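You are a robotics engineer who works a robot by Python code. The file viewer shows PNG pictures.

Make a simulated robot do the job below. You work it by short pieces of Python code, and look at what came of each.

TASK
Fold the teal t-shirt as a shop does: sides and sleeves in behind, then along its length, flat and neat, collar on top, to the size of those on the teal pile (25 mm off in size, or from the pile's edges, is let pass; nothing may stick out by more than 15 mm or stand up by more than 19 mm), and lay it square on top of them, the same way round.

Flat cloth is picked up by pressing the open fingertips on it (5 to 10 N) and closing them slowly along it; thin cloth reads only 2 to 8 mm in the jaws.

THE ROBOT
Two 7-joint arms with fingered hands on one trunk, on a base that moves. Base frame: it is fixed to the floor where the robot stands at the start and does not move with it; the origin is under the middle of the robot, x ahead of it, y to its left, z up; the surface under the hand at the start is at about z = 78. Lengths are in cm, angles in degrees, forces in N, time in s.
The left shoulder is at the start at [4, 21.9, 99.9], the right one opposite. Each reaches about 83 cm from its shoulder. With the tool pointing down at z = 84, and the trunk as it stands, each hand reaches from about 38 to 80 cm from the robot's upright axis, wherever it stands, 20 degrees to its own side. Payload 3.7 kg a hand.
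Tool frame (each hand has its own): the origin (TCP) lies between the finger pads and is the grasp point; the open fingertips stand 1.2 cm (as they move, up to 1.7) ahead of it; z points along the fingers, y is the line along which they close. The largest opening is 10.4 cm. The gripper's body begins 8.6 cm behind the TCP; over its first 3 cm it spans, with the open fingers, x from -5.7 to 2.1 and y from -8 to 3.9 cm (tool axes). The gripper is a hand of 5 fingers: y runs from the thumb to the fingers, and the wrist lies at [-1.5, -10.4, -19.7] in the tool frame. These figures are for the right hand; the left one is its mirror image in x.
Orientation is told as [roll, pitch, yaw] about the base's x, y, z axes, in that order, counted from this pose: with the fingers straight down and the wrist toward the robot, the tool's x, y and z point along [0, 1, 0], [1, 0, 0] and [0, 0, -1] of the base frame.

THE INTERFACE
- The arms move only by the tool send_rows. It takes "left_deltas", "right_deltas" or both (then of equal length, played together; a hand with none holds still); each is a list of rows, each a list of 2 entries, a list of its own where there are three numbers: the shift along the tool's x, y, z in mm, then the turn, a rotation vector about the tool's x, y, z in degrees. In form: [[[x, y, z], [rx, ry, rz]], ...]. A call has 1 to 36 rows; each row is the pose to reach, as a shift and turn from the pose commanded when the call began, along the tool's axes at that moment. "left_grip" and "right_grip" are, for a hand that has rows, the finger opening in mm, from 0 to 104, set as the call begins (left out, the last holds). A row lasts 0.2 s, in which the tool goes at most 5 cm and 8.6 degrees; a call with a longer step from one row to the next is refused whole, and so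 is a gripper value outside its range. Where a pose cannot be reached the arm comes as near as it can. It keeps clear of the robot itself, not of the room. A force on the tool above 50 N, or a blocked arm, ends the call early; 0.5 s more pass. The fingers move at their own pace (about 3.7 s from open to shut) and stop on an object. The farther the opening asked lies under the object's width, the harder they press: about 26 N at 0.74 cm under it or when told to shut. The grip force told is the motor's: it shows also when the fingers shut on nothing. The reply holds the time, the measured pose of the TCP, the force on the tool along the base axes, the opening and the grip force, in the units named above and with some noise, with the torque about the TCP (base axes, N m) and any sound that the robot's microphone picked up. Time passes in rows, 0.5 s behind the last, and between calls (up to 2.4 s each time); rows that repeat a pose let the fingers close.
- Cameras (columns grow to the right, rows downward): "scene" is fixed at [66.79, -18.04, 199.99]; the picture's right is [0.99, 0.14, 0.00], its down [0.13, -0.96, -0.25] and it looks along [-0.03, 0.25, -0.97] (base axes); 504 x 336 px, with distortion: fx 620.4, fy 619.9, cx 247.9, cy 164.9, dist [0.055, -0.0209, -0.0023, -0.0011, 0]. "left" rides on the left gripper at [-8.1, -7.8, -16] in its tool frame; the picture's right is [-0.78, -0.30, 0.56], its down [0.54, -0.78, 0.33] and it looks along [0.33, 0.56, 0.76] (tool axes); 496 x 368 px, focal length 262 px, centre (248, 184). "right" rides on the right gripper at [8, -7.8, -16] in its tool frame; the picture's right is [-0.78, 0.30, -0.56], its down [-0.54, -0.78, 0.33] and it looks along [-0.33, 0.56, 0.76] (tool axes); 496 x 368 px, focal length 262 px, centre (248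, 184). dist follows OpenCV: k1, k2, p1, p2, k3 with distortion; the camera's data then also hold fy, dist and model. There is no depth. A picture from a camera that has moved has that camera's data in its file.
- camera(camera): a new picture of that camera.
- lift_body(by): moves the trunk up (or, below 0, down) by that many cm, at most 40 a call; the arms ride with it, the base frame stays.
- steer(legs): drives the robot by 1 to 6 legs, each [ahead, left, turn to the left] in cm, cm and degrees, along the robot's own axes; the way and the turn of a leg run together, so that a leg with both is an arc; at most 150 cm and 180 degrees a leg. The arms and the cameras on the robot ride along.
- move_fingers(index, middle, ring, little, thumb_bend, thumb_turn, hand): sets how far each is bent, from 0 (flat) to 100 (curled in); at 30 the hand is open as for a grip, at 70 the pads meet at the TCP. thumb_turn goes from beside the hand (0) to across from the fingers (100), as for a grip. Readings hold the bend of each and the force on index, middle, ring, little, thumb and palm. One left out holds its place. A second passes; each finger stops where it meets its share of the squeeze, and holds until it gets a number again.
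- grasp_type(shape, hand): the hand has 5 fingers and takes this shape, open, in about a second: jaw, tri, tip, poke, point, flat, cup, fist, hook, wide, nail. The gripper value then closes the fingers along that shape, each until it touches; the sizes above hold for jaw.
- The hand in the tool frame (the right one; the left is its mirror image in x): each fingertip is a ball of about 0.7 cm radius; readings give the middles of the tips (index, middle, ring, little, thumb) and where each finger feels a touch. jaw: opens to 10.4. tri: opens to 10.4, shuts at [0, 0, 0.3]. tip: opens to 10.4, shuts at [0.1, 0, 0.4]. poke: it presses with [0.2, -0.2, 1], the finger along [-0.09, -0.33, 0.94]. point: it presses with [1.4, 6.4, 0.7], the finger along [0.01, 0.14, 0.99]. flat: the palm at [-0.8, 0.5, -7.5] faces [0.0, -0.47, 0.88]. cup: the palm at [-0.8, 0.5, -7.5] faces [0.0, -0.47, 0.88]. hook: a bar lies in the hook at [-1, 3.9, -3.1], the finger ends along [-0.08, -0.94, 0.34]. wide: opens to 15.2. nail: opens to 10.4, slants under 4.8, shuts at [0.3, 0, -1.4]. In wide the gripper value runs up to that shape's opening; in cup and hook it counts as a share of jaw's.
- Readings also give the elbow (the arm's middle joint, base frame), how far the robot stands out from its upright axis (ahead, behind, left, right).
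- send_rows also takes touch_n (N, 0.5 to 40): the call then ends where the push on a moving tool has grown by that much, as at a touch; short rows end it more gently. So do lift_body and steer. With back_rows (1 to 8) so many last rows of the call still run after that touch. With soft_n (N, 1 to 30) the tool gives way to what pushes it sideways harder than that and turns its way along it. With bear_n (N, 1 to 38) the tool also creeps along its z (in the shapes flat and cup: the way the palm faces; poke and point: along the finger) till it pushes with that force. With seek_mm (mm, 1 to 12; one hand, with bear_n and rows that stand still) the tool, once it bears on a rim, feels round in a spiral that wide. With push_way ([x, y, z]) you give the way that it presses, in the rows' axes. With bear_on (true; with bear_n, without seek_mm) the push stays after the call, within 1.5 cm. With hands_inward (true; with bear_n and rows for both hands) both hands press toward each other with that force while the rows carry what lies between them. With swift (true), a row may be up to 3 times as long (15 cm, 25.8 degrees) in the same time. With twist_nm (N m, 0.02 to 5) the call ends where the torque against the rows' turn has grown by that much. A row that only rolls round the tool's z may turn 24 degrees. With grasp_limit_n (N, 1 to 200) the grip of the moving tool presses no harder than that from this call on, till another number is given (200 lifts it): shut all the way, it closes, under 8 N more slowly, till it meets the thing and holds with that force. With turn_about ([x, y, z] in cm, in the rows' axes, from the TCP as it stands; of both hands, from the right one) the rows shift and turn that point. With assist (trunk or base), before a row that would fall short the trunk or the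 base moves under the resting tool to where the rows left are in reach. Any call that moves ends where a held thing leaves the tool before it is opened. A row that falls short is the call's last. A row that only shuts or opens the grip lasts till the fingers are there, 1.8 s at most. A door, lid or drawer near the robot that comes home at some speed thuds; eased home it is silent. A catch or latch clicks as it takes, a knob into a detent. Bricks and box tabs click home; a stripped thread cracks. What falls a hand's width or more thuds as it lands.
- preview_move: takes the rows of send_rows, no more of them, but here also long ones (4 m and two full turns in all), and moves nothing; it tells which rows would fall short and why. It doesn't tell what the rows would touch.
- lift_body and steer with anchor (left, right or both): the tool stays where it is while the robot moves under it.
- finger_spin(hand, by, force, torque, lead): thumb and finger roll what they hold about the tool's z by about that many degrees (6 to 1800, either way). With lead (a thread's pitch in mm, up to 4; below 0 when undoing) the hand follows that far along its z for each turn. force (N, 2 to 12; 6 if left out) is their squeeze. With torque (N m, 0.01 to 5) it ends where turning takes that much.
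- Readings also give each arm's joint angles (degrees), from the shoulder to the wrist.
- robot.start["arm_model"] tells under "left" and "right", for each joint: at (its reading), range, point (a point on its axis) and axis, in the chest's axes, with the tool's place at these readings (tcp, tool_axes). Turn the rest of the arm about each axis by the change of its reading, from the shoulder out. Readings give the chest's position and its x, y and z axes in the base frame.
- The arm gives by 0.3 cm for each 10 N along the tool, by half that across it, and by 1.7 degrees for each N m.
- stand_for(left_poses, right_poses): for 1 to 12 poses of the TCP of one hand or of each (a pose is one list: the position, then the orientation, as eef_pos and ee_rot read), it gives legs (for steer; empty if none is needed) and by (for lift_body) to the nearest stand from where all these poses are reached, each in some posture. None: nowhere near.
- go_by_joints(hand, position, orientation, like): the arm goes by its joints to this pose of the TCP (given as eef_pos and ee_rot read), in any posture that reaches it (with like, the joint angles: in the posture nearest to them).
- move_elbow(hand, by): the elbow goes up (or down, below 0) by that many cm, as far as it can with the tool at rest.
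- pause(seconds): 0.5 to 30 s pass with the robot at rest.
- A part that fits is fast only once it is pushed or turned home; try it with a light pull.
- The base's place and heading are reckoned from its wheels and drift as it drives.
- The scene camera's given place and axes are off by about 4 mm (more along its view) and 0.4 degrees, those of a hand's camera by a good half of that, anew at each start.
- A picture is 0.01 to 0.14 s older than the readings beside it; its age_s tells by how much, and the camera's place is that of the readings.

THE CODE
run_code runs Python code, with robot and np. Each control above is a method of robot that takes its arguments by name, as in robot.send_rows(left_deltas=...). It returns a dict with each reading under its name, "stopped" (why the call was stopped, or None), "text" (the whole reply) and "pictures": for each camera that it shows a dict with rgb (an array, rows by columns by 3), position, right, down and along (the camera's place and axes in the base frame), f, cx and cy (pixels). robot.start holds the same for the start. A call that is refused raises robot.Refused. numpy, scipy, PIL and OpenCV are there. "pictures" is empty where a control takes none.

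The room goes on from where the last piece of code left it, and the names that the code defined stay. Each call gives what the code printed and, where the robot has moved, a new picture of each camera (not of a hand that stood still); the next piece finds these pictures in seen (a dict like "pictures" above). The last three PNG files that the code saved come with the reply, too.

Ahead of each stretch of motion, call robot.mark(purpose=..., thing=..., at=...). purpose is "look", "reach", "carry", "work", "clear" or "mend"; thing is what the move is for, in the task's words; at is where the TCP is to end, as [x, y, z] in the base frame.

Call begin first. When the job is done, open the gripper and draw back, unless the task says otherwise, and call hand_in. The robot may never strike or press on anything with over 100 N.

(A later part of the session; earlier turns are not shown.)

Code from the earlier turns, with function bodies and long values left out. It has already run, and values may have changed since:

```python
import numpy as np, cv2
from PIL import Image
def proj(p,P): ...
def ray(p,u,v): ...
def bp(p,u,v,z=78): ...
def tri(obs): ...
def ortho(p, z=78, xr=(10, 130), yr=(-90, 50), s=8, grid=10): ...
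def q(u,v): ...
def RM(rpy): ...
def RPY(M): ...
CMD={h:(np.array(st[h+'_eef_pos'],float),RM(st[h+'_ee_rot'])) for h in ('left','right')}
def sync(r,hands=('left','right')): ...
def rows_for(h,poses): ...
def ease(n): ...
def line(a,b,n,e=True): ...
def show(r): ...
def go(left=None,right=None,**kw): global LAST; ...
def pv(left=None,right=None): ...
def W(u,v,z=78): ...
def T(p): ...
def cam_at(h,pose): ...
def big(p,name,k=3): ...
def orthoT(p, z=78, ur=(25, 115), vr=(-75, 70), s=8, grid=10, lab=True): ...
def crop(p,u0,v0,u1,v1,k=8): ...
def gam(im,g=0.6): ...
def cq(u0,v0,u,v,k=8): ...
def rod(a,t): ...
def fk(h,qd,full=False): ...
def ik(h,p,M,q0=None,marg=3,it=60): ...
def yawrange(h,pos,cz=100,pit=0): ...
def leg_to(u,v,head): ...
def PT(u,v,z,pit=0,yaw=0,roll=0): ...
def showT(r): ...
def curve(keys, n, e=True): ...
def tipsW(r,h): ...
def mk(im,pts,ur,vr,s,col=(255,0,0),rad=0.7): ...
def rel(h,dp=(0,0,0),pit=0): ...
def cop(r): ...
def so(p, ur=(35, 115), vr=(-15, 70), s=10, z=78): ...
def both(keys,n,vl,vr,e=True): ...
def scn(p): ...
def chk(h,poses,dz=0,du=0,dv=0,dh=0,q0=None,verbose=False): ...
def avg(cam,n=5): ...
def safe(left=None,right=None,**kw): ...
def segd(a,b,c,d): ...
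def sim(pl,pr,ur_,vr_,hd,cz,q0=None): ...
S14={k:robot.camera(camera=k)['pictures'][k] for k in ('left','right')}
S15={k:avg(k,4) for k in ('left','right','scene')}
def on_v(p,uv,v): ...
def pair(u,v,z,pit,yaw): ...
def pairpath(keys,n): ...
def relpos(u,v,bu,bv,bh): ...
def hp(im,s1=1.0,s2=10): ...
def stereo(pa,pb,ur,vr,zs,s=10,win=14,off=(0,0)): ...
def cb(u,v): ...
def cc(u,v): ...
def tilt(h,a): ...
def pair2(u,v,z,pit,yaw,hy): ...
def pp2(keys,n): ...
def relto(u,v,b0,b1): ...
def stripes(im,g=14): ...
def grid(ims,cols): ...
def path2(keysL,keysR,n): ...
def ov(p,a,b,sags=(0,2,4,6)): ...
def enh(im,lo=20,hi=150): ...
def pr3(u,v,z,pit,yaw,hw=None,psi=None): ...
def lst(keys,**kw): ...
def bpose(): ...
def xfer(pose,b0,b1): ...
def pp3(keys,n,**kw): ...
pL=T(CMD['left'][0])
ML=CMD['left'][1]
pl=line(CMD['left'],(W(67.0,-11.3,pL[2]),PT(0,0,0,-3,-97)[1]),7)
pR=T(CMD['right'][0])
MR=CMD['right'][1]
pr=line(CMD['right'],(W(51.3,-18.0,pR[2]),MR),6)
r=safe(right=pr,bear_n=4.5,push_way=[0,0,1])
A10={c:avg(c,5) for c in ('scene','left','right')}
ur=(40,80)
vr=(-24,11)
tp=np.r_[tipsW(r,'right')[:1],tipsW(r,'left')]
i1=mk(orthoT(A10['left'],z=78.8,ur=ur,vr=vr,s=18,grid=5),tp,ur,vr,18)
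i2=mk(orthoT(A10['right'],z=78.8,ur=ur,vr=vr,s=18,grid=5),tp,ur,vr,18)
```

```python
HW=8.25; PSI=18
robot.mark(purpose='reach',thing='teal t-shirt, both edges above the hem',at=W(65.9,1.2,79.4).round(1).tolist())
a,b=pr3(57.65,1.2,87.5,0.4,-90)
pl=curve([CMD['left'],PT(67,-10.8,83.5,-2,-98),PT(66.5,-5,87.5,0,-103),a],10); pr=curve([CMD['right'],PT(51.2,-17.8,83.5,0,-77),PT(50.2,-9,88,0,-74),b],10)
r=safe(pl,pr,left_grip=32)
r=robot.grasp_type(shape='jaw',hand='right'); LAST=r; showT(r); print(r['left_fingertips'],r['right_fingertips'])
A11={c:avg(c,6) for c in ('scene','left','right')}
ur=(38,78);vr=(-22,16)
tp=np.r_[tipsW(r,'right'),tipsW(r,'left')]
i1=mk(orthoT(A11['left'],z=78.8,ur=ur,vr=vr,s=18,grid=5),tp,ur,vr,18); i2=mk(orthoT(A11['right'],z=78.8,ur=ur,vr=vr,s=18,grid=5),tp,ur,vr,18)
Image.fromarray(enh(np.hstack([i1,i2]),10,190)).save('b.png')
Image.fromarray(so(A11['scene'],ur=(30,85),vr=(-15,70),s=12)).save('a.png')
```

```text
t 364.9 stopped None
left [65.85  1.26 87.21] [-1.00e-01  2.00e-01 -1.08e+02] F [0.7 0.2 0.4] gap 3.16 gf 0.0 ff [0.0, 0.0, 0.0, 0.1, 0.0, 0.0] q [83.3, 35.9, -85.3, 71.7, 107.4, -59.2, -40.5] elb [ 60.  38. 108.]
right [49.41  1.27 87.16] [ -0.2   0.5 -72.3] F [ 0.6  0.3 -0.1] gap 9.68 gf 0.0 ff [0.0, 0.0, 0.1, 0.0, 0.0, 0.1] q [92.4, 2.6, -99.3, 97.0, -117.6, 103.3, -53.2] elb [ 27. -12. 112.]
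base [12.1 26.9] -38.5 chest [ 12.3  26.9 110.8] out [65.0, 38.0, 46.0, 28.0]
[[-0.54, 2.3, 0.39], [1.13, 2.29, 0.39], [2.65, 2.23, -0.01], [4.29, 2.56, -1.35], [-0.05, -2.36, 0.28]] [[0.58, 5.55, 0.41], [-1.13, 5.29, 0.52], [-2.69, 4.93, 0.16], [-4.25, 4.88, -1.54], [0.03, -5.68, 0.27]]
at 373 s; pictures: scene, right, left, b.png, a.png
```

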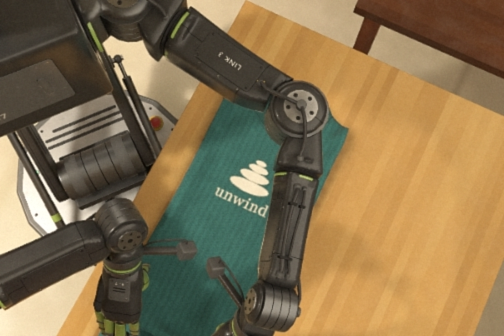

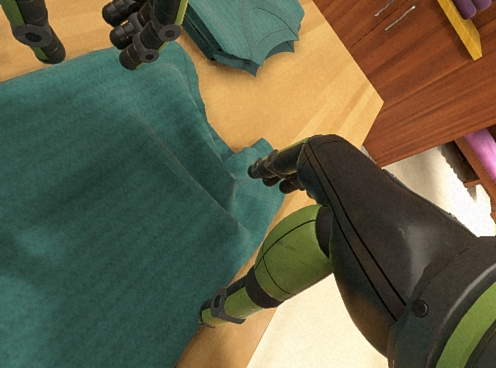

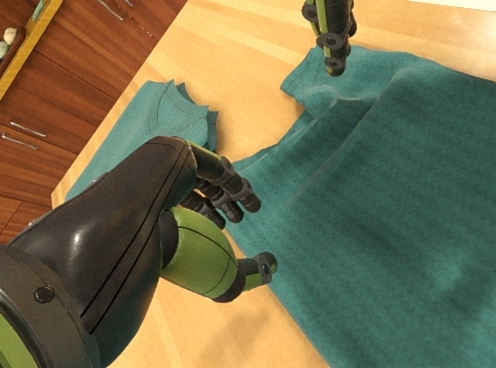

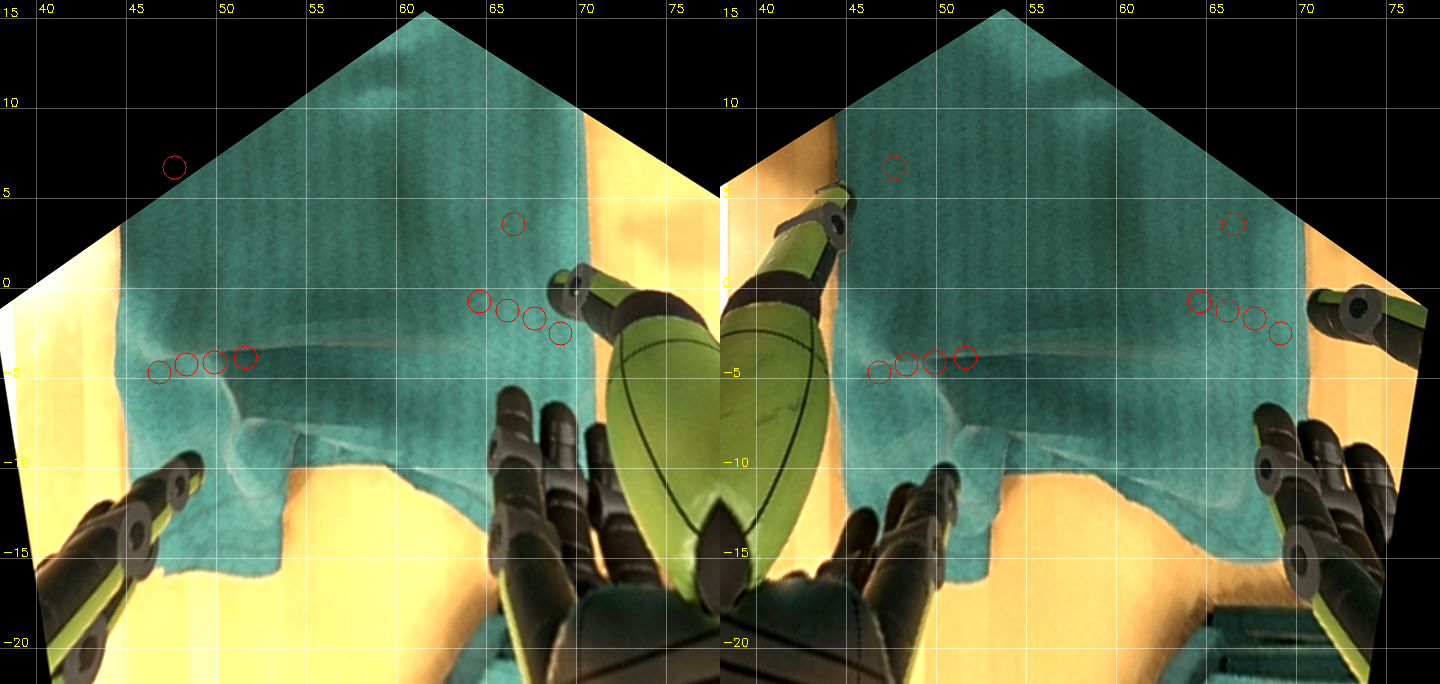

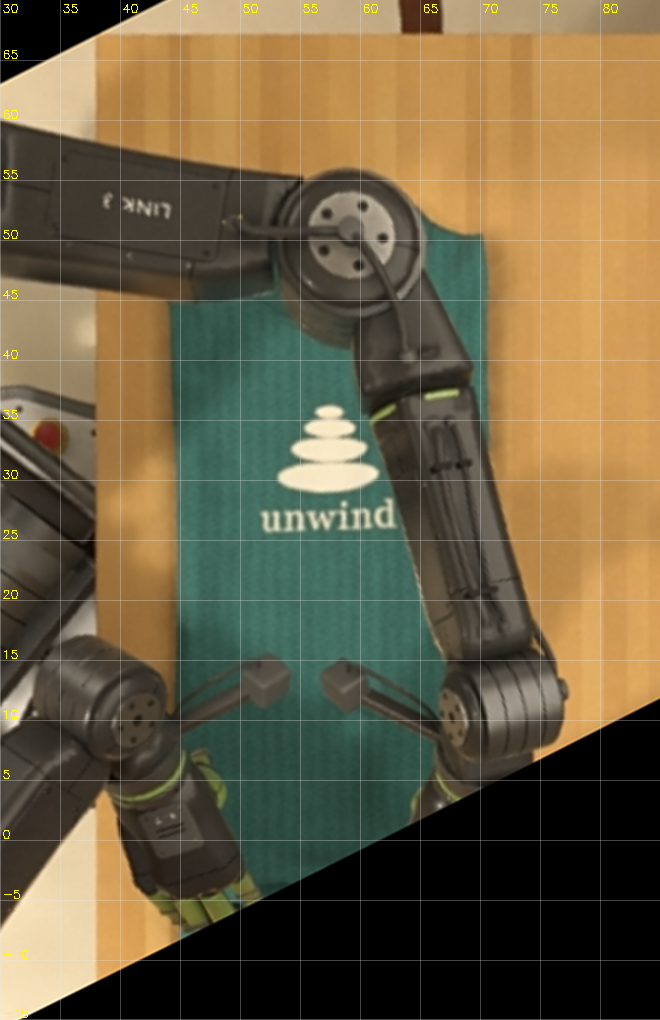

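```python
def pinch(n=8,f=8):
    r=go([CMD['left']]*n,[CMD['right']]*n,bear_n=f); showT(r); cop(r)
    r=go([CMD['left']]*8,[CMD['right']]*8,bear_n=f,left_grip=0,right_grip=0); showT(r)
    if r['stopped']:
        r=go([CMD['left']]*5,[CMD['right']]*5,bear_n=f,left_grip=0,right_grip=0); showT(r)
    print(r['left_bend'],r['right_bend'],r['left_fingertips'],r['right_fingertips'])
    return r
a,b=pr3(57.55,2.3,80.1,0.4,-90)
r=safe(line(CMD['left'],a,13),line(CMD['right'],b,13),left_grip=32,right_grip=32); print(r['left_finger_gap'],r['right_finger_gap'])
r=pinch()
if not r['stopped'] and min(r['left_grasp_force'],r['right_grasp_force'])>20:
    robot.mark(purpose='work',thing='teal t-shirt, turn the hem end in behind',at=W(65.8,2,81.6).round(1).tolist())
    a,b=pp3([(57.55,2.3,79.4,0.2,-90),(57.55,2.7,82,0,-90),(57.55,3.6,85,0,-90)],4,hw=8.3)
    r=safe(a,b); showT(r)
A12={c:avg(c,6) for c in ('scene','left','right')}
Image.fromarray(np.hstack([enh(crop(A12['left'],150,0,496,368,2),5,170),enh(crop(A12['right'],0,0,346,368,2),5,170)])).save('b.png')
Image.fromarray(so(A12['scene'],ur=(30,85),vr=(-15,40),s=14)).save('a.png')
```

```text
3.16 3.38
t 380.9 stopped None
left [65.72  2.26 79.22] [ 1.000e-01  1.000e-01 -1.079e+02] F [0.3 1.3 8.6] gap 3.18 gf 0.0 ff [0.0, 0.1, 0.0, 0.1, 0.1, 0.1] q [74.8, 35.6, -86.3, 69.2, 106.2, -52.2, -46.3] elb [ 60.  39. 104.]
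right [49.43  2.23 79.37] [ -0.1   0.  -72.3] F [-0.1 -0.7  8.4] gap 2.72 gf 0.7 ff [0.1, 0.0, 0.0, 0.0, 0.0, 0.0] q [84.8, -0.6, -106.7, 92.6, -124.5, 97.8, -49.2] elb [ 28. -11. 108.]
base [12.1 26.9] -38.5 chest [ 12.1  27.  111. ] out [64.0, 38.0, 46.0, 28.0]
left cop u,v 0.0 0.6 Fz 8.6
right cop u,v -1.1 -2.5 Fz 8.4
t 384.2 stopped None
left [65.89  2.22 79.24] [ 2.000e-01  1.000e-01 -1.079e+02] F [2.2 1.8 7.9] gap 0.0 gf 25.9 ff [0.1, 0.0, 0.0, 0.1, 0.0, 0.0] q [74.8, 35.5, -86.2, 69.0, 106.1, -52.3, -46.4] elb [ 60.  38. 104.]
right [49.49  2.27 79.41] [  0.    0.  -72.1] F [2.6 0.2 7.8] gap 0.62 gf 26.1 ff [0.1, 0.0, 0.1, 0.0, 0.1, 0.1] q [84.9, -0.5, -106.7, 92.8, -124.6, 97.7, -49.2] elb [ 28. -11. 108.]
base [12.1 26.9] -38.5 chest [ 12.2  27.  111. ] out [64.0, 38.0, 46.0, 28.0]
[70.0, 70.0, 72.0, 72.0, 70.0, 100.0] [66.0, 66.0, 71.0, 71.0, 70.0, 100.0] [[-0.58, 0.4, 0.43], [0.93, 0.6, 0.46], [2.78, 0.05, 0.22], [4.28, 0.07, -1.23], [-0.11, -0.63, 0.3]] [[0.36, 1.23, 0.47], [-1.2, 1.19, 0.34], [-2.7, 0.49, 0.02], [-4.19, 0.65, -1.19], [0.09, -0.12, -0.09]]
t 386.1 stopped None
left [65.76  3.72 84.55] [   0.     0.2 -107.9] F [ 0.5  0.3 -0.2] gap 0.0 gf 25.9 ff [0.0, 0.0, 0.0, 0.1, 0.1, 0.0] q [79.3, 40.0, -84.4, 75.8, 105.6, -57.0, -41.4] elb [ 60.  41. 106.]
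right [49.15  3.7  84.6 ] [ -0.2   0.4 -71.7] F [ 0.7  0.8 -0.1] gap 0.26 gf 25.7 ff [0.0, 0.1, 0.0, 0.0, 0.1, 0.1] q [89.9, -0.9, -101.9, 96.5, -119.1, 102.6, -49.5] elb [ 28. -10. 111.]
base [12.1 26.9] -38.5 chest [ 12.3  27.  111. ] out [63.0, 37.0, 48.0, 27.0]
at 387 s; pictures: scene, right, left, b.png, a.png
```

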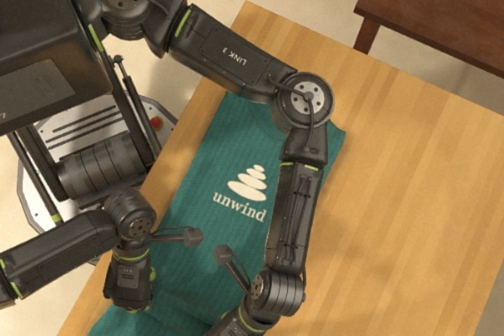

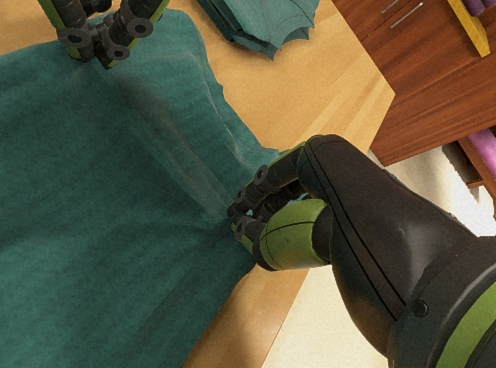

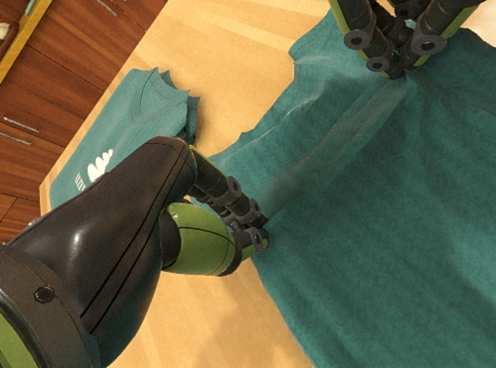

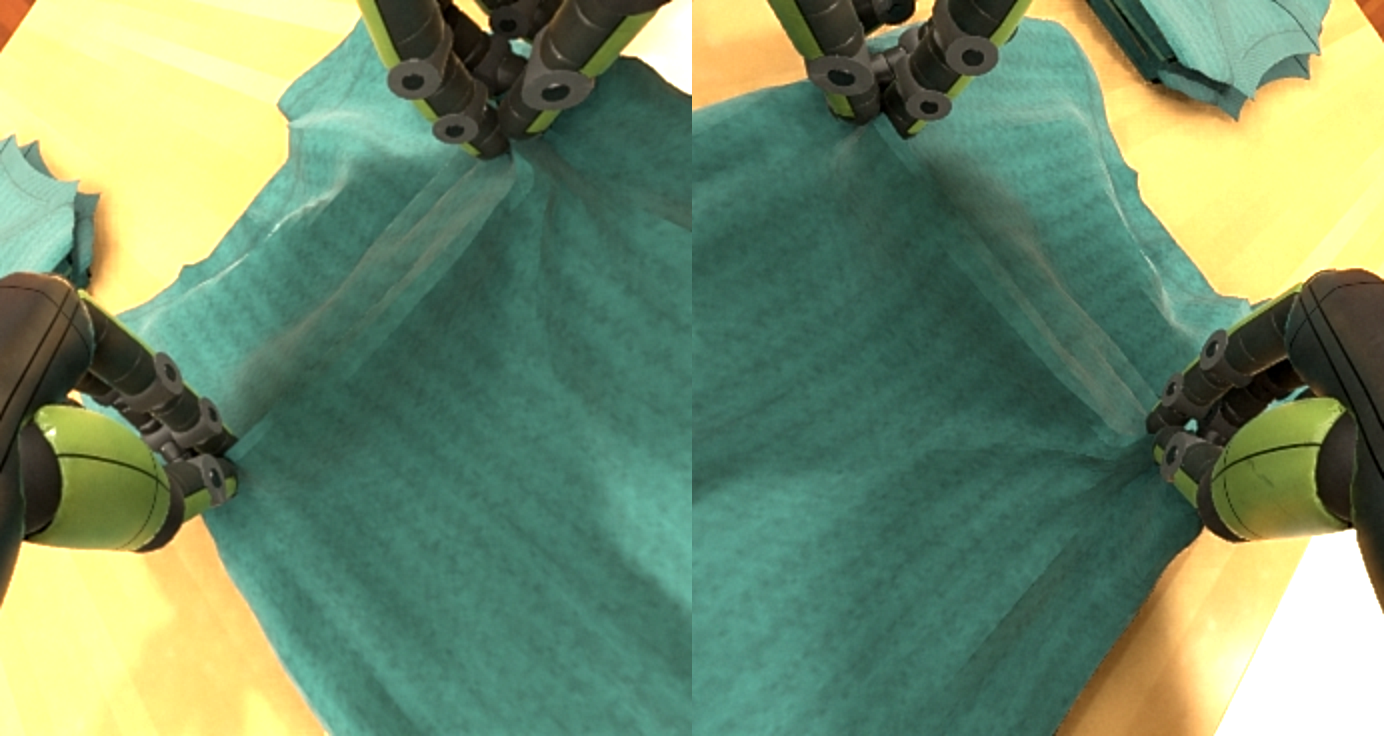

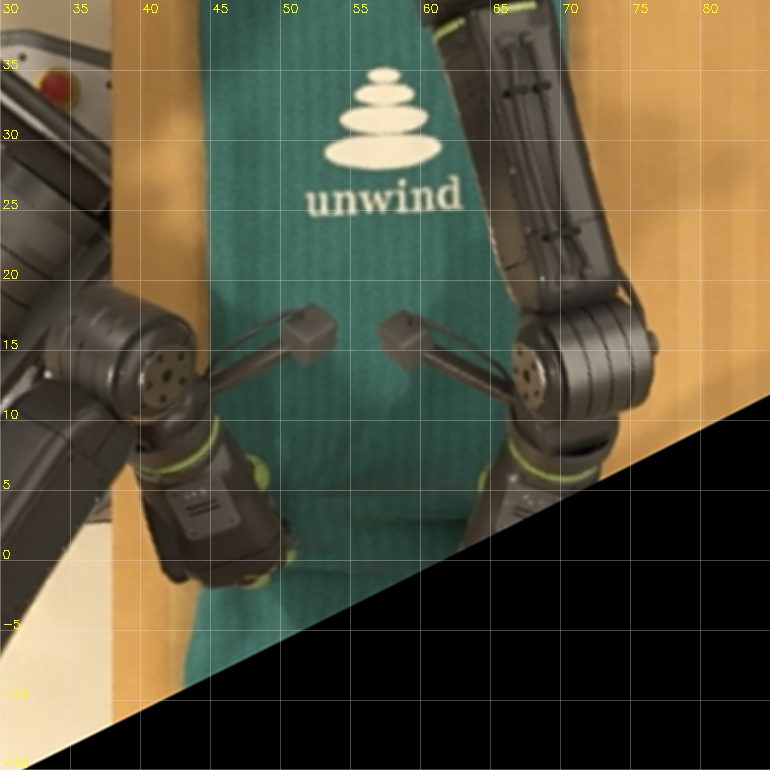

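```python
A12={c:avg(c,12) for c in ('left','right')}
def edgepts(p,box):
    im=p['rgb'].astype(int); m=((im[...,1]-im[...,0])>12)&((im[...,2]-im[...,0])>0)
    m=cv2.morphologyEx(m.astype(np.uint8),cv2.MORPH_OPEN,np.ones((2,2),np.uint8))
    wood=((im[...,0]-im[...,2])>35)|((im.min(2)>190))
    e=(m>0)&(cv2.dilate(wood.astype(np.uint8),np.ones((5,5),np.uint8))>0)&(cv2.erode(m,np.ones((3,3),np.uint8))==0)
    ys,xs=np.nonzero(e); k=(xs>=box[0])&(xs<box[2])&(ys>=box[1])&(ys<box[3]); return xs[k],ys[k]
ur=(36,78);vr=(-18,20);s=16
ims=[]
for z in (79,81.5,84):
    im=np.zeros((int((vr[1]-vr[0])*s),int((ur[1]-ur[0])*s),3),np.uint8)
    for x in range(40,78,5): im[:,(x-ur[0])*s]=50; cv2.putText(im,str(x),((x-ur[0])*s,12),0,0.4,(255,255,0),1)
    for y in range(-15,20,5): im[(vr[1]-y)*s]=50; cv2.putText(im,str(y),(0,(vr[1]-y)*s),0,0.4,(255,255,0),1)
    for c,col in (('left',(255,80,80)),('right',(80,255,80))):
        xs,ys=edgepts(A12[c],(0,0,496,368))
        for x,y in zip(xs,ys):
            t=T(bp(A12[c],x,y,z)); cv2.circle(im,(int((t[0]-ur[0])*s),int((vr[1]-t[1])*s)),1,col,-1)
    cv2.putText(im,'z=%.1f'%z,(250,40),0,0.7,(255,255,255),1); ims.append(im)
Image.fromarray(np.hstack(ims)).save('a.png')
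Image.fromarray(np.hstack([enh(crop(A12['left'],376,0,496,120,6),5,150),enh(crop(A12['right'],0,0,120,120,6),5,150)])).save('b.png')
```

```text
at 387 s; pictures: b.png
```

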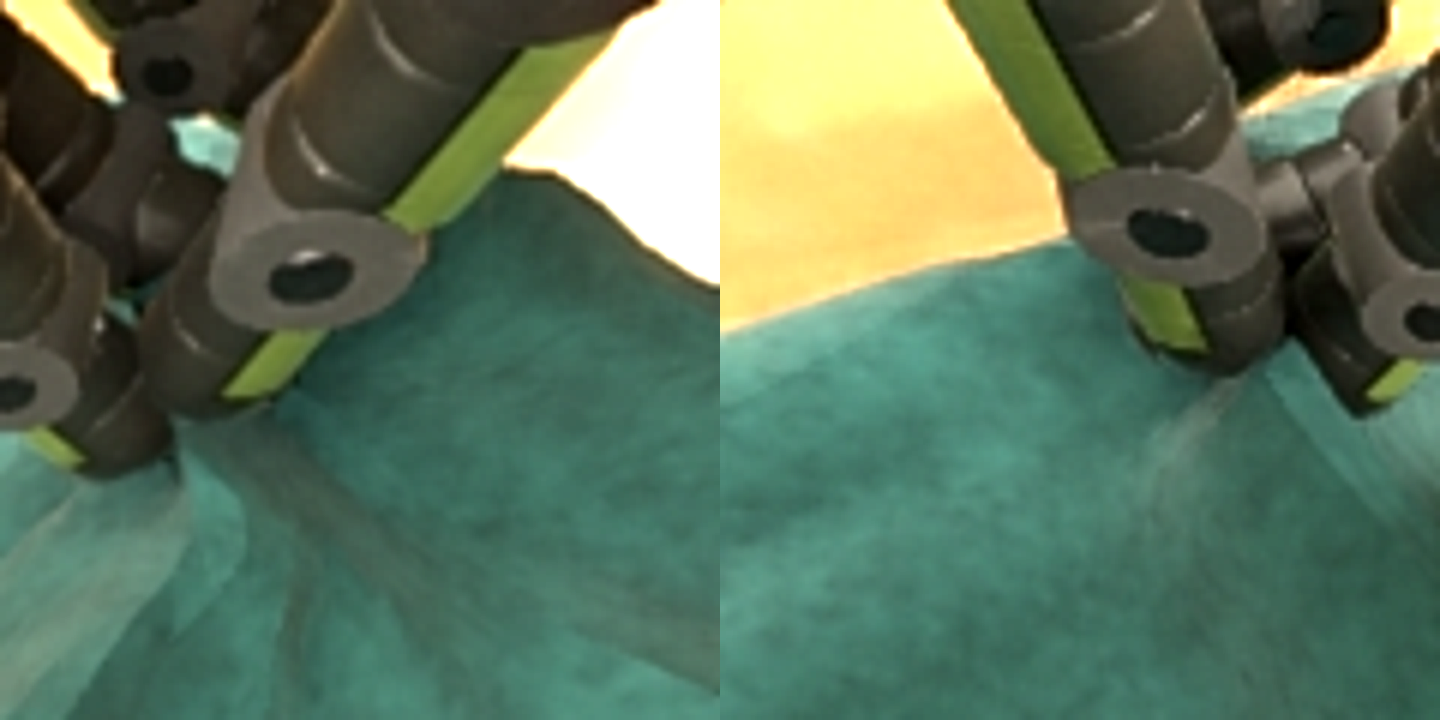

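```python
Image.fromarray(np.hstack(ims)).save('e.png')
```

```text
at 387 s; pictures: none, as the robot has not moved
```

View /workdir/runs/start0/e.png

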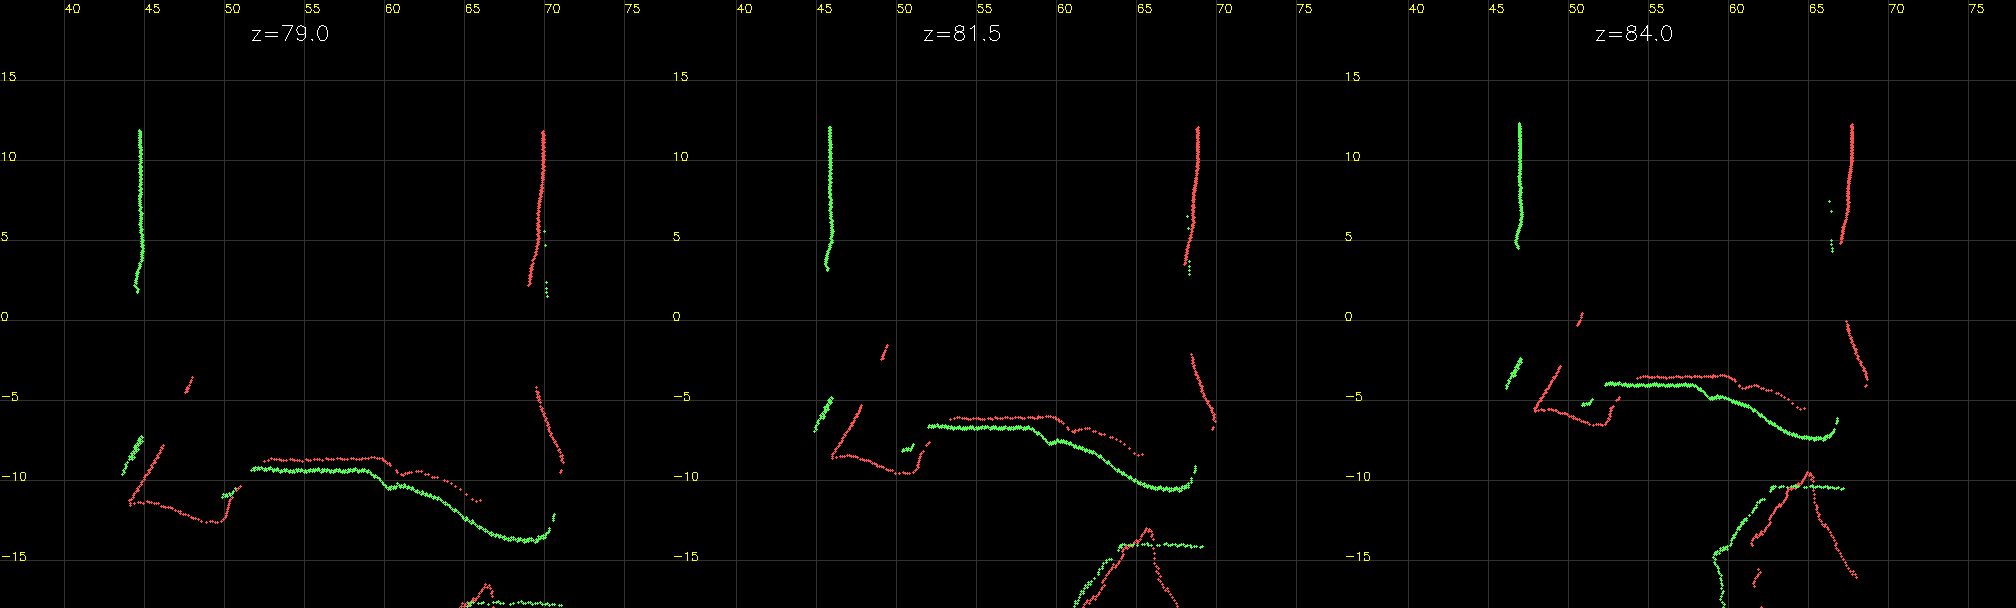

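```python
for px in [(461,28),(468,29),(480,38),(495,48)]:
    print(px,[T(bp(A12['left'],px[0],px[1],z)).round(1).tolist() for z in (79,81.5,84)])
Image.fromarray(grid([crop(S14['left'],150,0,496,368,2),crop(S14['right'],0,0,346,368,2),crop(S15['left'],150,0,496,368,2),crop(S15['right'],0,0,346,368,2)],2)).save('f.png')
```

```text
(461, 28) [[43.1, 2.0, 79.0], [45.1, 3.4, 81.5], [47.1, 4.7, 84.0]]
(468, 29) [[43.1, 2.5, 79.0], [45.1, 3.8, 81.5], [47.1, 5.1, 84.0]]
(480, 38) [[43.6, 3.8, 79.0], [45.5, 4.9, 81.5], [47.5, 6.1, 84.0]]
(495, 48) [[44.1, 5.2, 79.0], [46.0, 6.2, 81.5], [47.9, 7.1, 84.0]]
at 387 s; pictures: f.png
```

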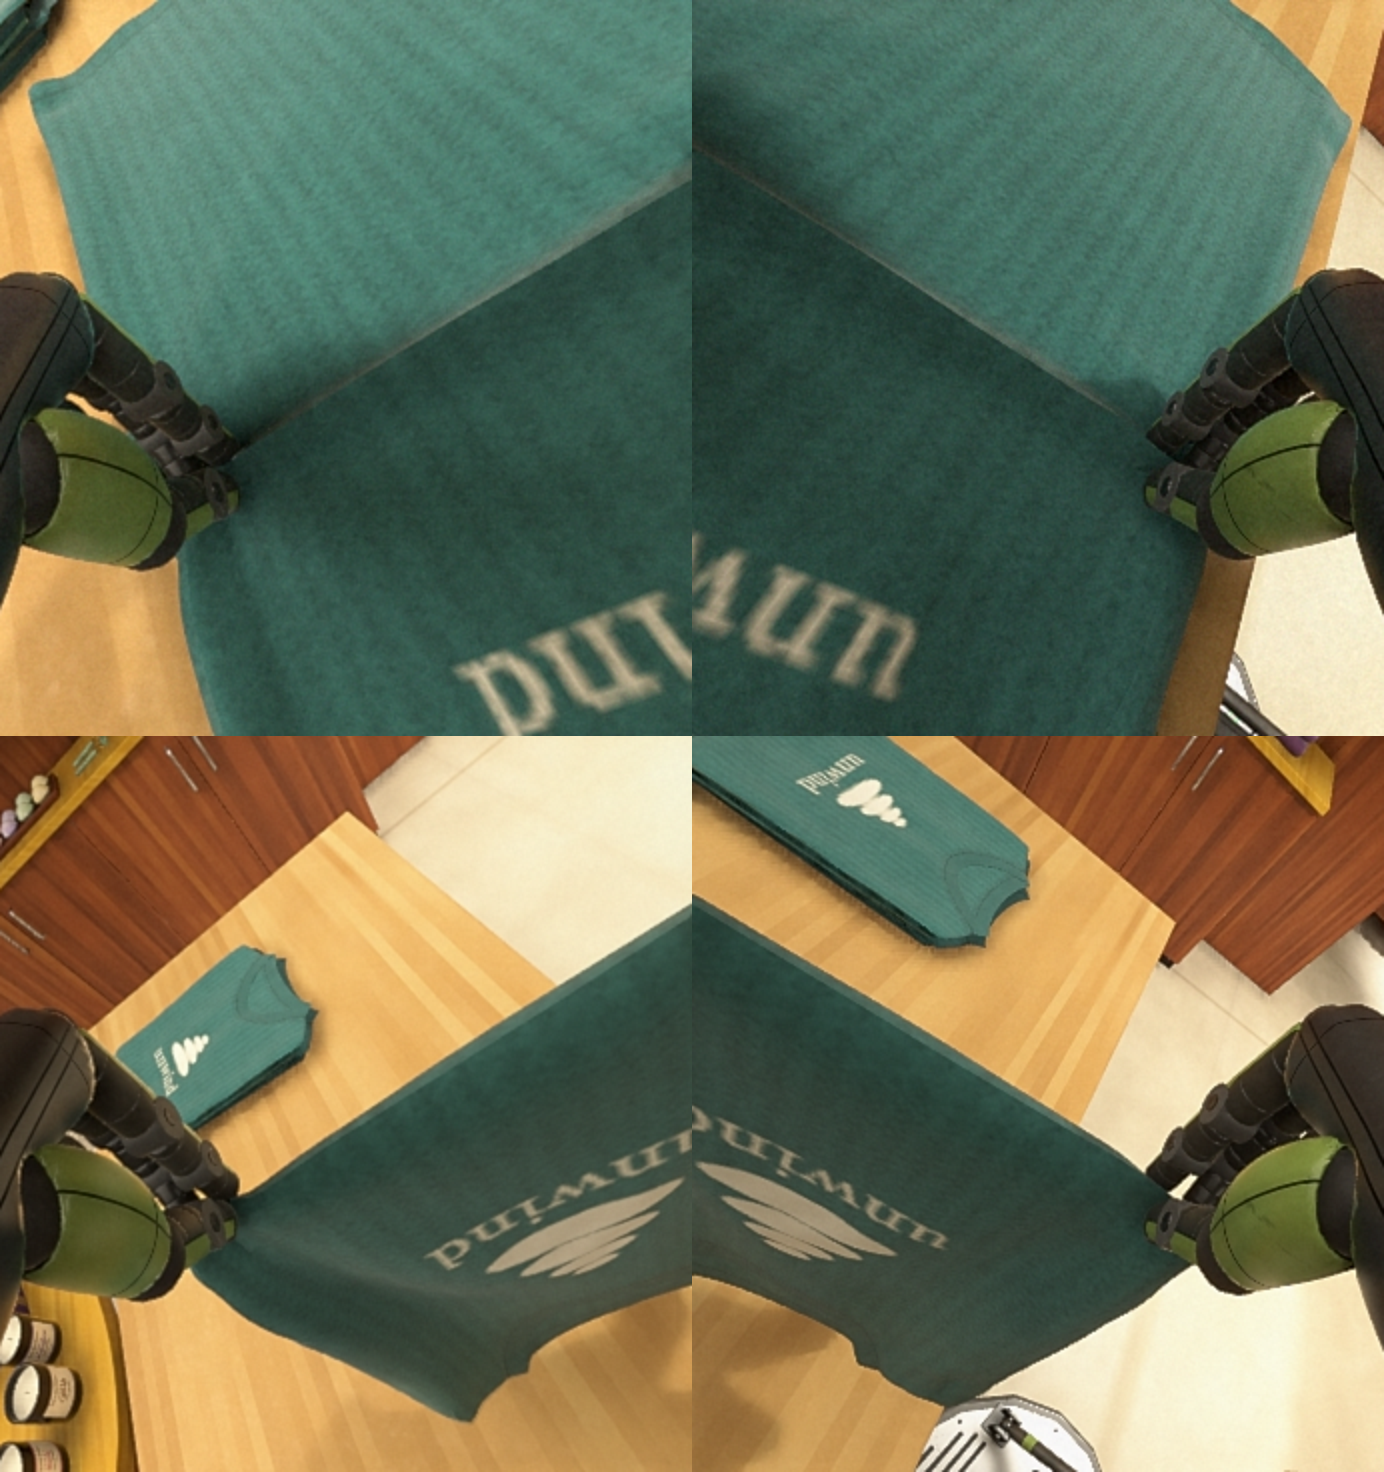

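```python
robot.mark(purpose='mend',thing='teal t-shirt, deeper pinch at the far edge',at=W(66.3,2.3,79.4).round(1).tolist())
a,b=pr3(57.55,2.5,81.2,0.3,-90,hw=8.3)
r=safe(line(CMD['left'],a,4),line(CMD['right'],b,4))
a2=PT(66.4,2.3,81.2,0.3,-104)
r=safe(left=line(CMD['left'],a2,10),left_grip=52); print(r['left_finger_gap'],r['left_fingertips'])
r=go(left=line(CMD['left'],PT(66.4,2.3,80.4,0.3,-104),2))
r=go(left=[CMD['left']]*8,bear_n=8); showT(r); cop(r); print(r['left_fingertips'])
A13={c:avg(c,4) for c in ('left','right')}
Image.fromarray(np.hstack([enh(crop(A13['left'],150,0,496,368,2),5,170),enh(crop(A13['right'],0,0,346,368,2),5,170)])).save('b.png')
```

```text
5.14 [[-0.62, 3.25, 0.43], [1.12, 3.33, 0.36], [2.75, 3.3, 0.08], [4.24, 3.64, -1.21], [0.0, -3.39, 0.29]]
t 393.6 stopped None
left [66.32  2.35 79.24] [   0.2    0.2 -104.3] F [-0.1  2.   8.2] gap 5.2 gf 0.1 ff [0.1, 0.0, 0.1, 0.1, 0.0, 0.0] q [75.0, 36.3, -86.6, 70.2, 104.0, -50.6, -41.7] elb [ 60.  39. 104.]
right [49.07  2.59 80.83] [ -0.2   0.4 -71.7] F [0.6 0.8 0.5] gap 0.04 gf 26.2 ff [0.0, 0.1, 0.1, 0.0, 0.0, 0.0] q [86.7, -0.1, -105.7, 94.8, -122.6, 98.8, -49.2] elb [ 27. -11. 109.]
base [12.1 26.9] -38.5 chest [ 12.2  27.  110.9] out [65.0, 38.0, 46.0, 28.0]
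left cop u,v -0.9 -0.8 Fz 8.2
right cop u,v -14.4 -19.7 Fz 0.5
[[-0.57, 3.2, 0.44], [1.12, 3.33, 0.36], [2.75, 3.3, 0.08], [4.24, 3.64, -1.21], [0.05, -3.4, 0.38]]
at 394 s; pictures: scene, right, left, b.png
```

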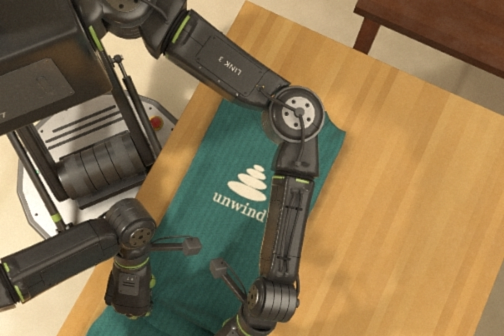

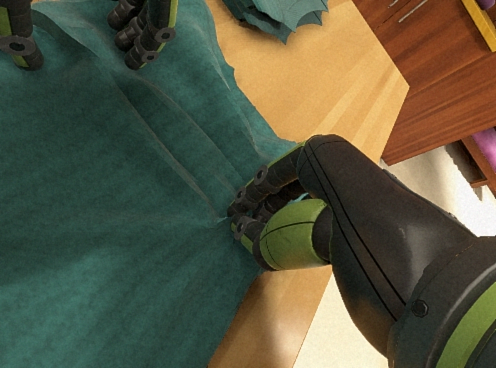

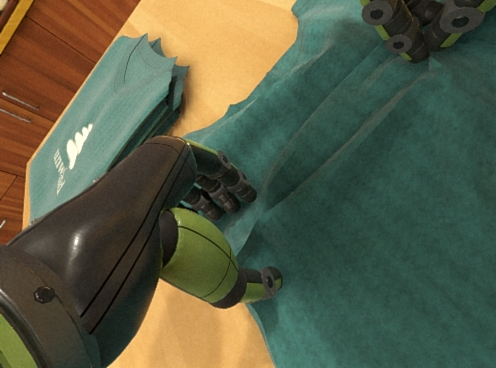

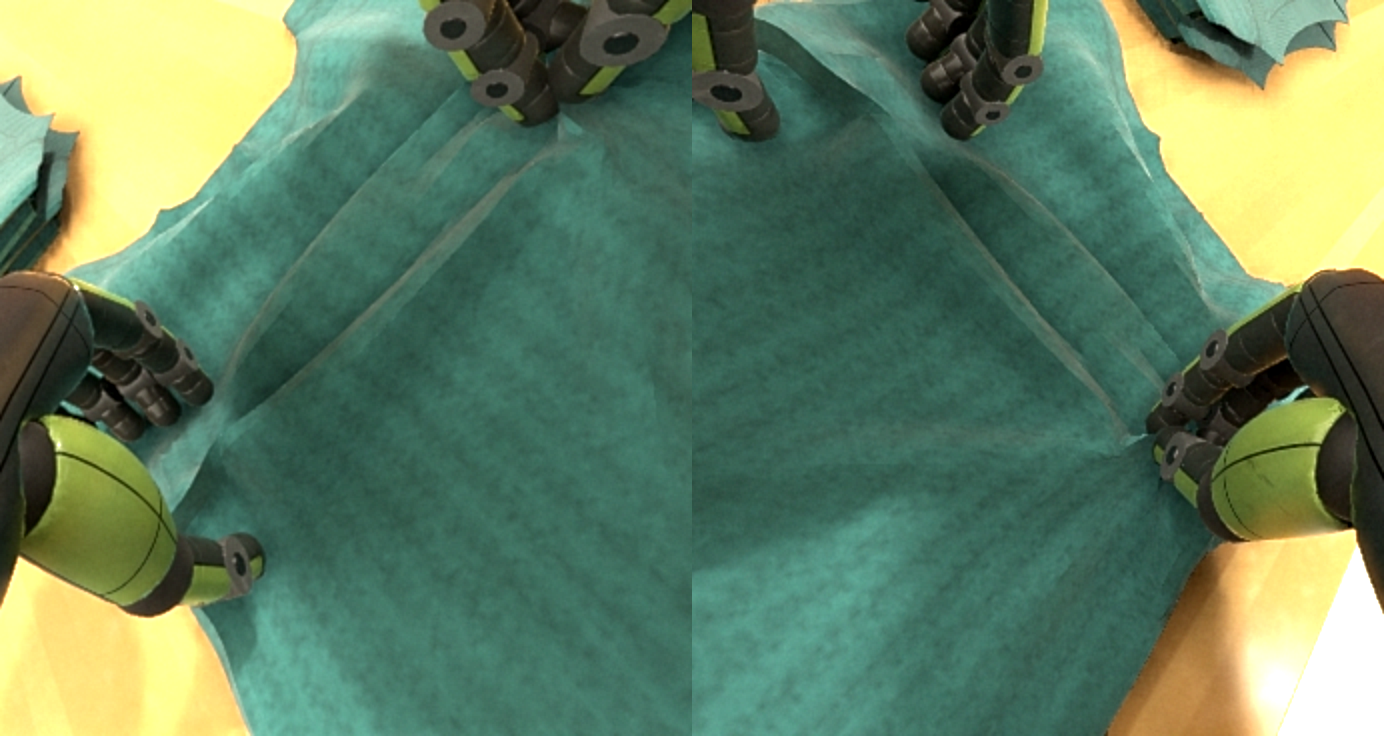

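```python
b2=PT(48.9,2.3,81.2,0.3,-75)
r=safe(right=line(CMD['right'],b2,10),right_grip=52)
r=go(right=line(CMD['right'],PT(48.9,2.3,80.4,0.0,-75),2))
r=go(right=[CMD['right']]*9,bear_n=8); showT(r); cop(r)
r=go([CMD['left']]*12,[CMD['right']]*12,bear_n=8,left_grip=0,right_grip=0); showT(r)
if r['stopped']:
    r=go([CMD['left']]*6,[CMD['right']]*6,bear_n=8,left_grip=0,right_grip=0); showT(r)
print(r['left_bend'],r['right_bend'],r['left_fingertips'],r['right_fingertips'])
A13={c:avg(c,4) for c in ('left','right')}
Image.fromarray(np.hstack([enh(crop(A13['left'],150,0,496,368,2),5,170),enh(crop(A13['right'],0,0,346,368,2),5,170)])).save('b.png')
```

```text
t 399.2 stopped None
left [66.33  2.34 79.21] [   0.2    0.2 -104.3] F [0.  1.8 7.8] gap 5.2 gf 0.1 ff [0.0, 0.0, 0.0, 0.0, 0.0, 0.0] q [74.9, 36.3, -86.6, 70.0, 104.1, -50.6, -41.9] elb [ 60.  39. 104.]
right [48.77  2.33 79.53] [ -0.3   0.  -74.9] F [-0.9  0.4  6.5] gap 5.18 gf 0.2 ff [0.0, 0.0, 0.0, 0.1, 0.0, 0.0] q [85.2, -0.8, -106.7, 93.2, -122.8, 99.5, -46.5] elb [ 28. -10. 108.]
base [12.1 26.9] -38.5 chest [ 12.1  27.  110.9] out [65.0, 38.0, 46.0, 28.0]
left cop u,v -0.5 -1.4 Fz 7.8
right cop u,v -1.2 -3.5 Fz 6.5
t 404.4 stopped None
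left [66.23  2.28 79.3 ] [   0.2    0.4 -104.4] F [-1.2  1.1  7.3] gap 0.0 gf 25.8 ff [0.1, 0.0, 0.1, 0.0, 0.0, 0.0] q [75.0, 36.1, -86.5, 70.1, 103.8, -50.9, -41.5] elb [ 60.  39. 104.]
right [48.81  2.39 79.54] [ -0.1   0.3 -74.8] F [0.1 1.  8.9] gap 0.0 gf 26.2 ff [0.0, 0.0, 0.1, 0.0, 0.0, 0.1] q [85.2, -0.7, -106.6, 93.2, -122.8, 99.2, -46.6] elb [ 28. -10. 108.]
base [12.1 26.9] -38.5 chest [ 12.1  27.  110.9] out [64.0, 38.0, 46.0, 28.0]
[70.0, 71.0, 71.0, 72.0, 65.0, 100.0] [70.0, 71.0, 72.0, 72.0, 66.0, 100.0] [[-0.65, 0.32, 0.39], [1.2, 0.17, 0.53], [2.86, -0.01, 0.07], [4.27, 0.24, -1.28], [0.06, -1.54, 0.32]] [[0.61, 0.38, 0.45], [-0.95, 0.43, 0.42], [-2.81, 0.01, -0.07], [-4.31, 0.19, -1.22], [0.24, -1.52, 0.4]]
at 405 s; pictures: scene, right, left, b.png
```

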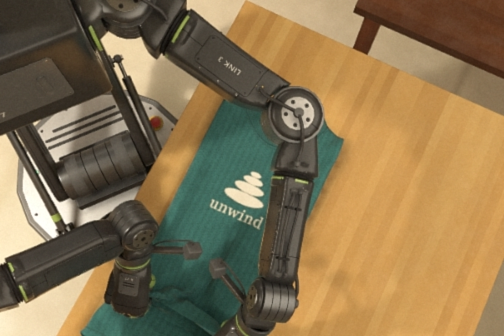

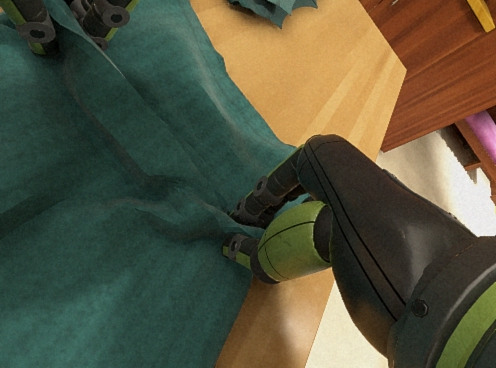

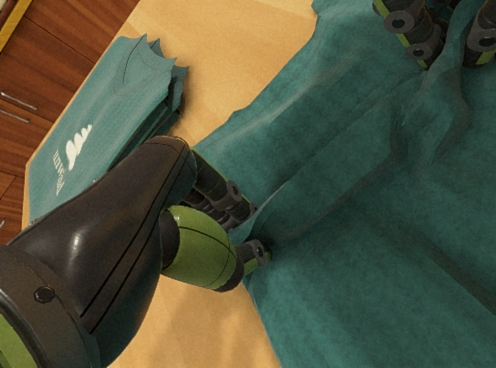

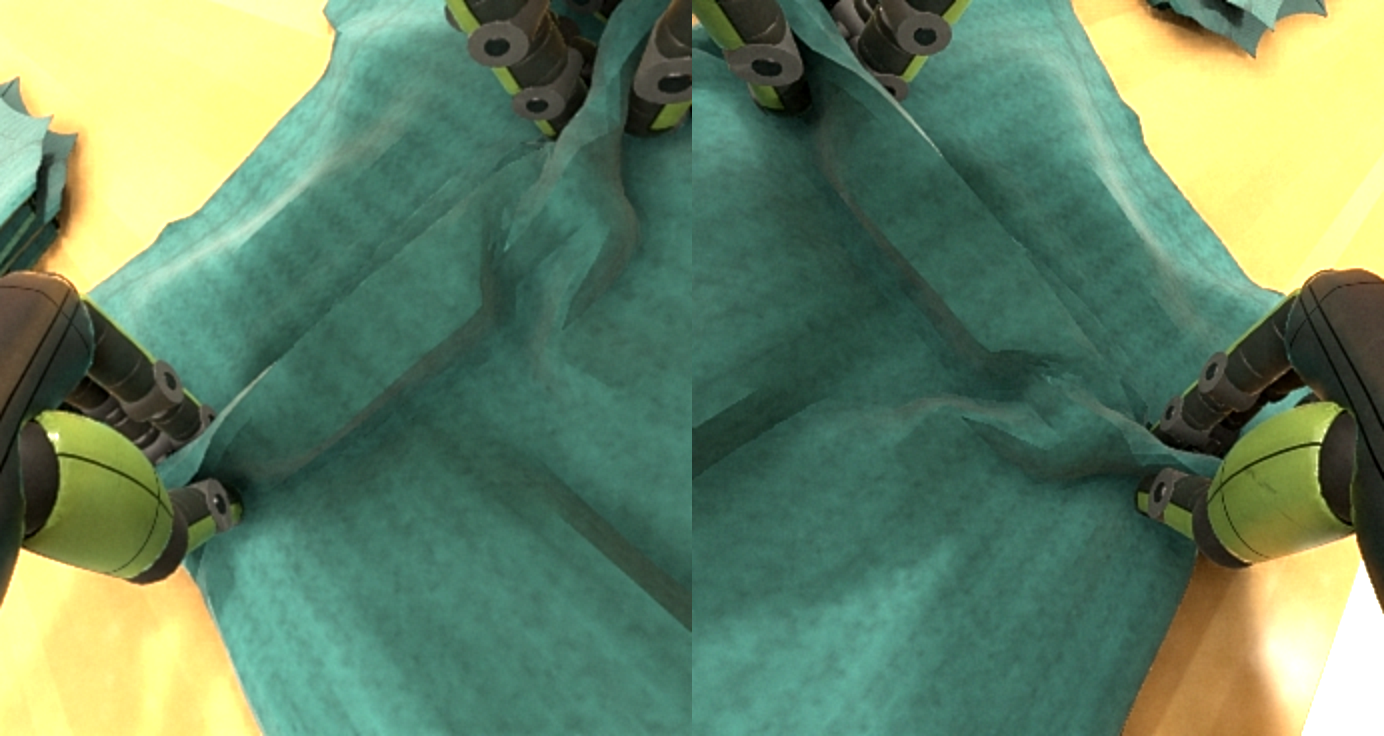

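```python
robot.mark(purpose='work',thing='teal t-shirt, turn the hem end in behind',at=W(66.6,1,81.8).round(1).tolist())
PSI=14.7
ks=[(2.6,82.5,8.95),(4.3,88,9.15),(6.6,92.5,9.2),(8.5,95.8,9.2)]
pl=curve([CMD['left']]+[pr3(57.5,v,z,0.2,-90,hw=hw)[0] for v,z,hw in ks],11); pr=curve([CMD['right']]+[pr3(57.5,v,z,0.2,-90,hw=hw)[1] for v,z,hw in ks],11)
r=safe(pl,pr); showT(r); print(r['left_fingertips'],r['right_fingertips'])
A14={c:avg(c,8) for c in ('scene','left','right')}
Image.fromarray(np.hstack([enh(crop(A14['left'],150,0,496,368,2),5,170),enh(crop(A14['right'],0,0,346,368,2),5,170)])).save('b.png')
Image.fromarray(enh(crop(A14['scene'],90,180,290,336,7),10,170)).save('a.png')
```

```text
t 407.4 stopped None
left [66.73  8.61 95.32] [-1.000e-01  3.000e-01 -1.044e+02] F [-1.7  0.5 -0.3] gap 0.0 gf 25.7 ff [0.1, 0.1, 0.1, 0.0, 0.1, 0.0] q [89.0, 48.9, -80.6, 84.0, 107.9, -67.1, -33.5] elb [ 60.  45. 111.]
right [48.32  8.58 95.42] [ -0.2   0.  -75.5] F [ 2.6  1.1 -0.5] gap 0.0 gf 26.2 ff [0.1, 0.0, 0.0, 0.1, 0.0, 0.0] q [103.6, -7.4, -94.0, 95.4, -102.3, 110.7, -44.7] elb [ 29.  -7. 118.]
base [12.1 26.9] -38.5 chest [ 12.3  27.1 111.1] out [61.0, 37.0, 52.0, 28.0]
[[-0.65, 0.32, 0.39], [1.15, 0.22, 0.47], [2.86, -0.01, 0.07], [4.27, 0.24, -1.28], [0.06, -1.54, 0.32]] [[0.61, 0.38, 0.45], [-0.95, 0.43, 0.42], [-2.81, 0.01, -0.07], [-4.31, 0.19, -1.22], [0.24, -1.52, 0.4]]
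at 410 s; pictures: scene, right, left, b.png, a.png
```

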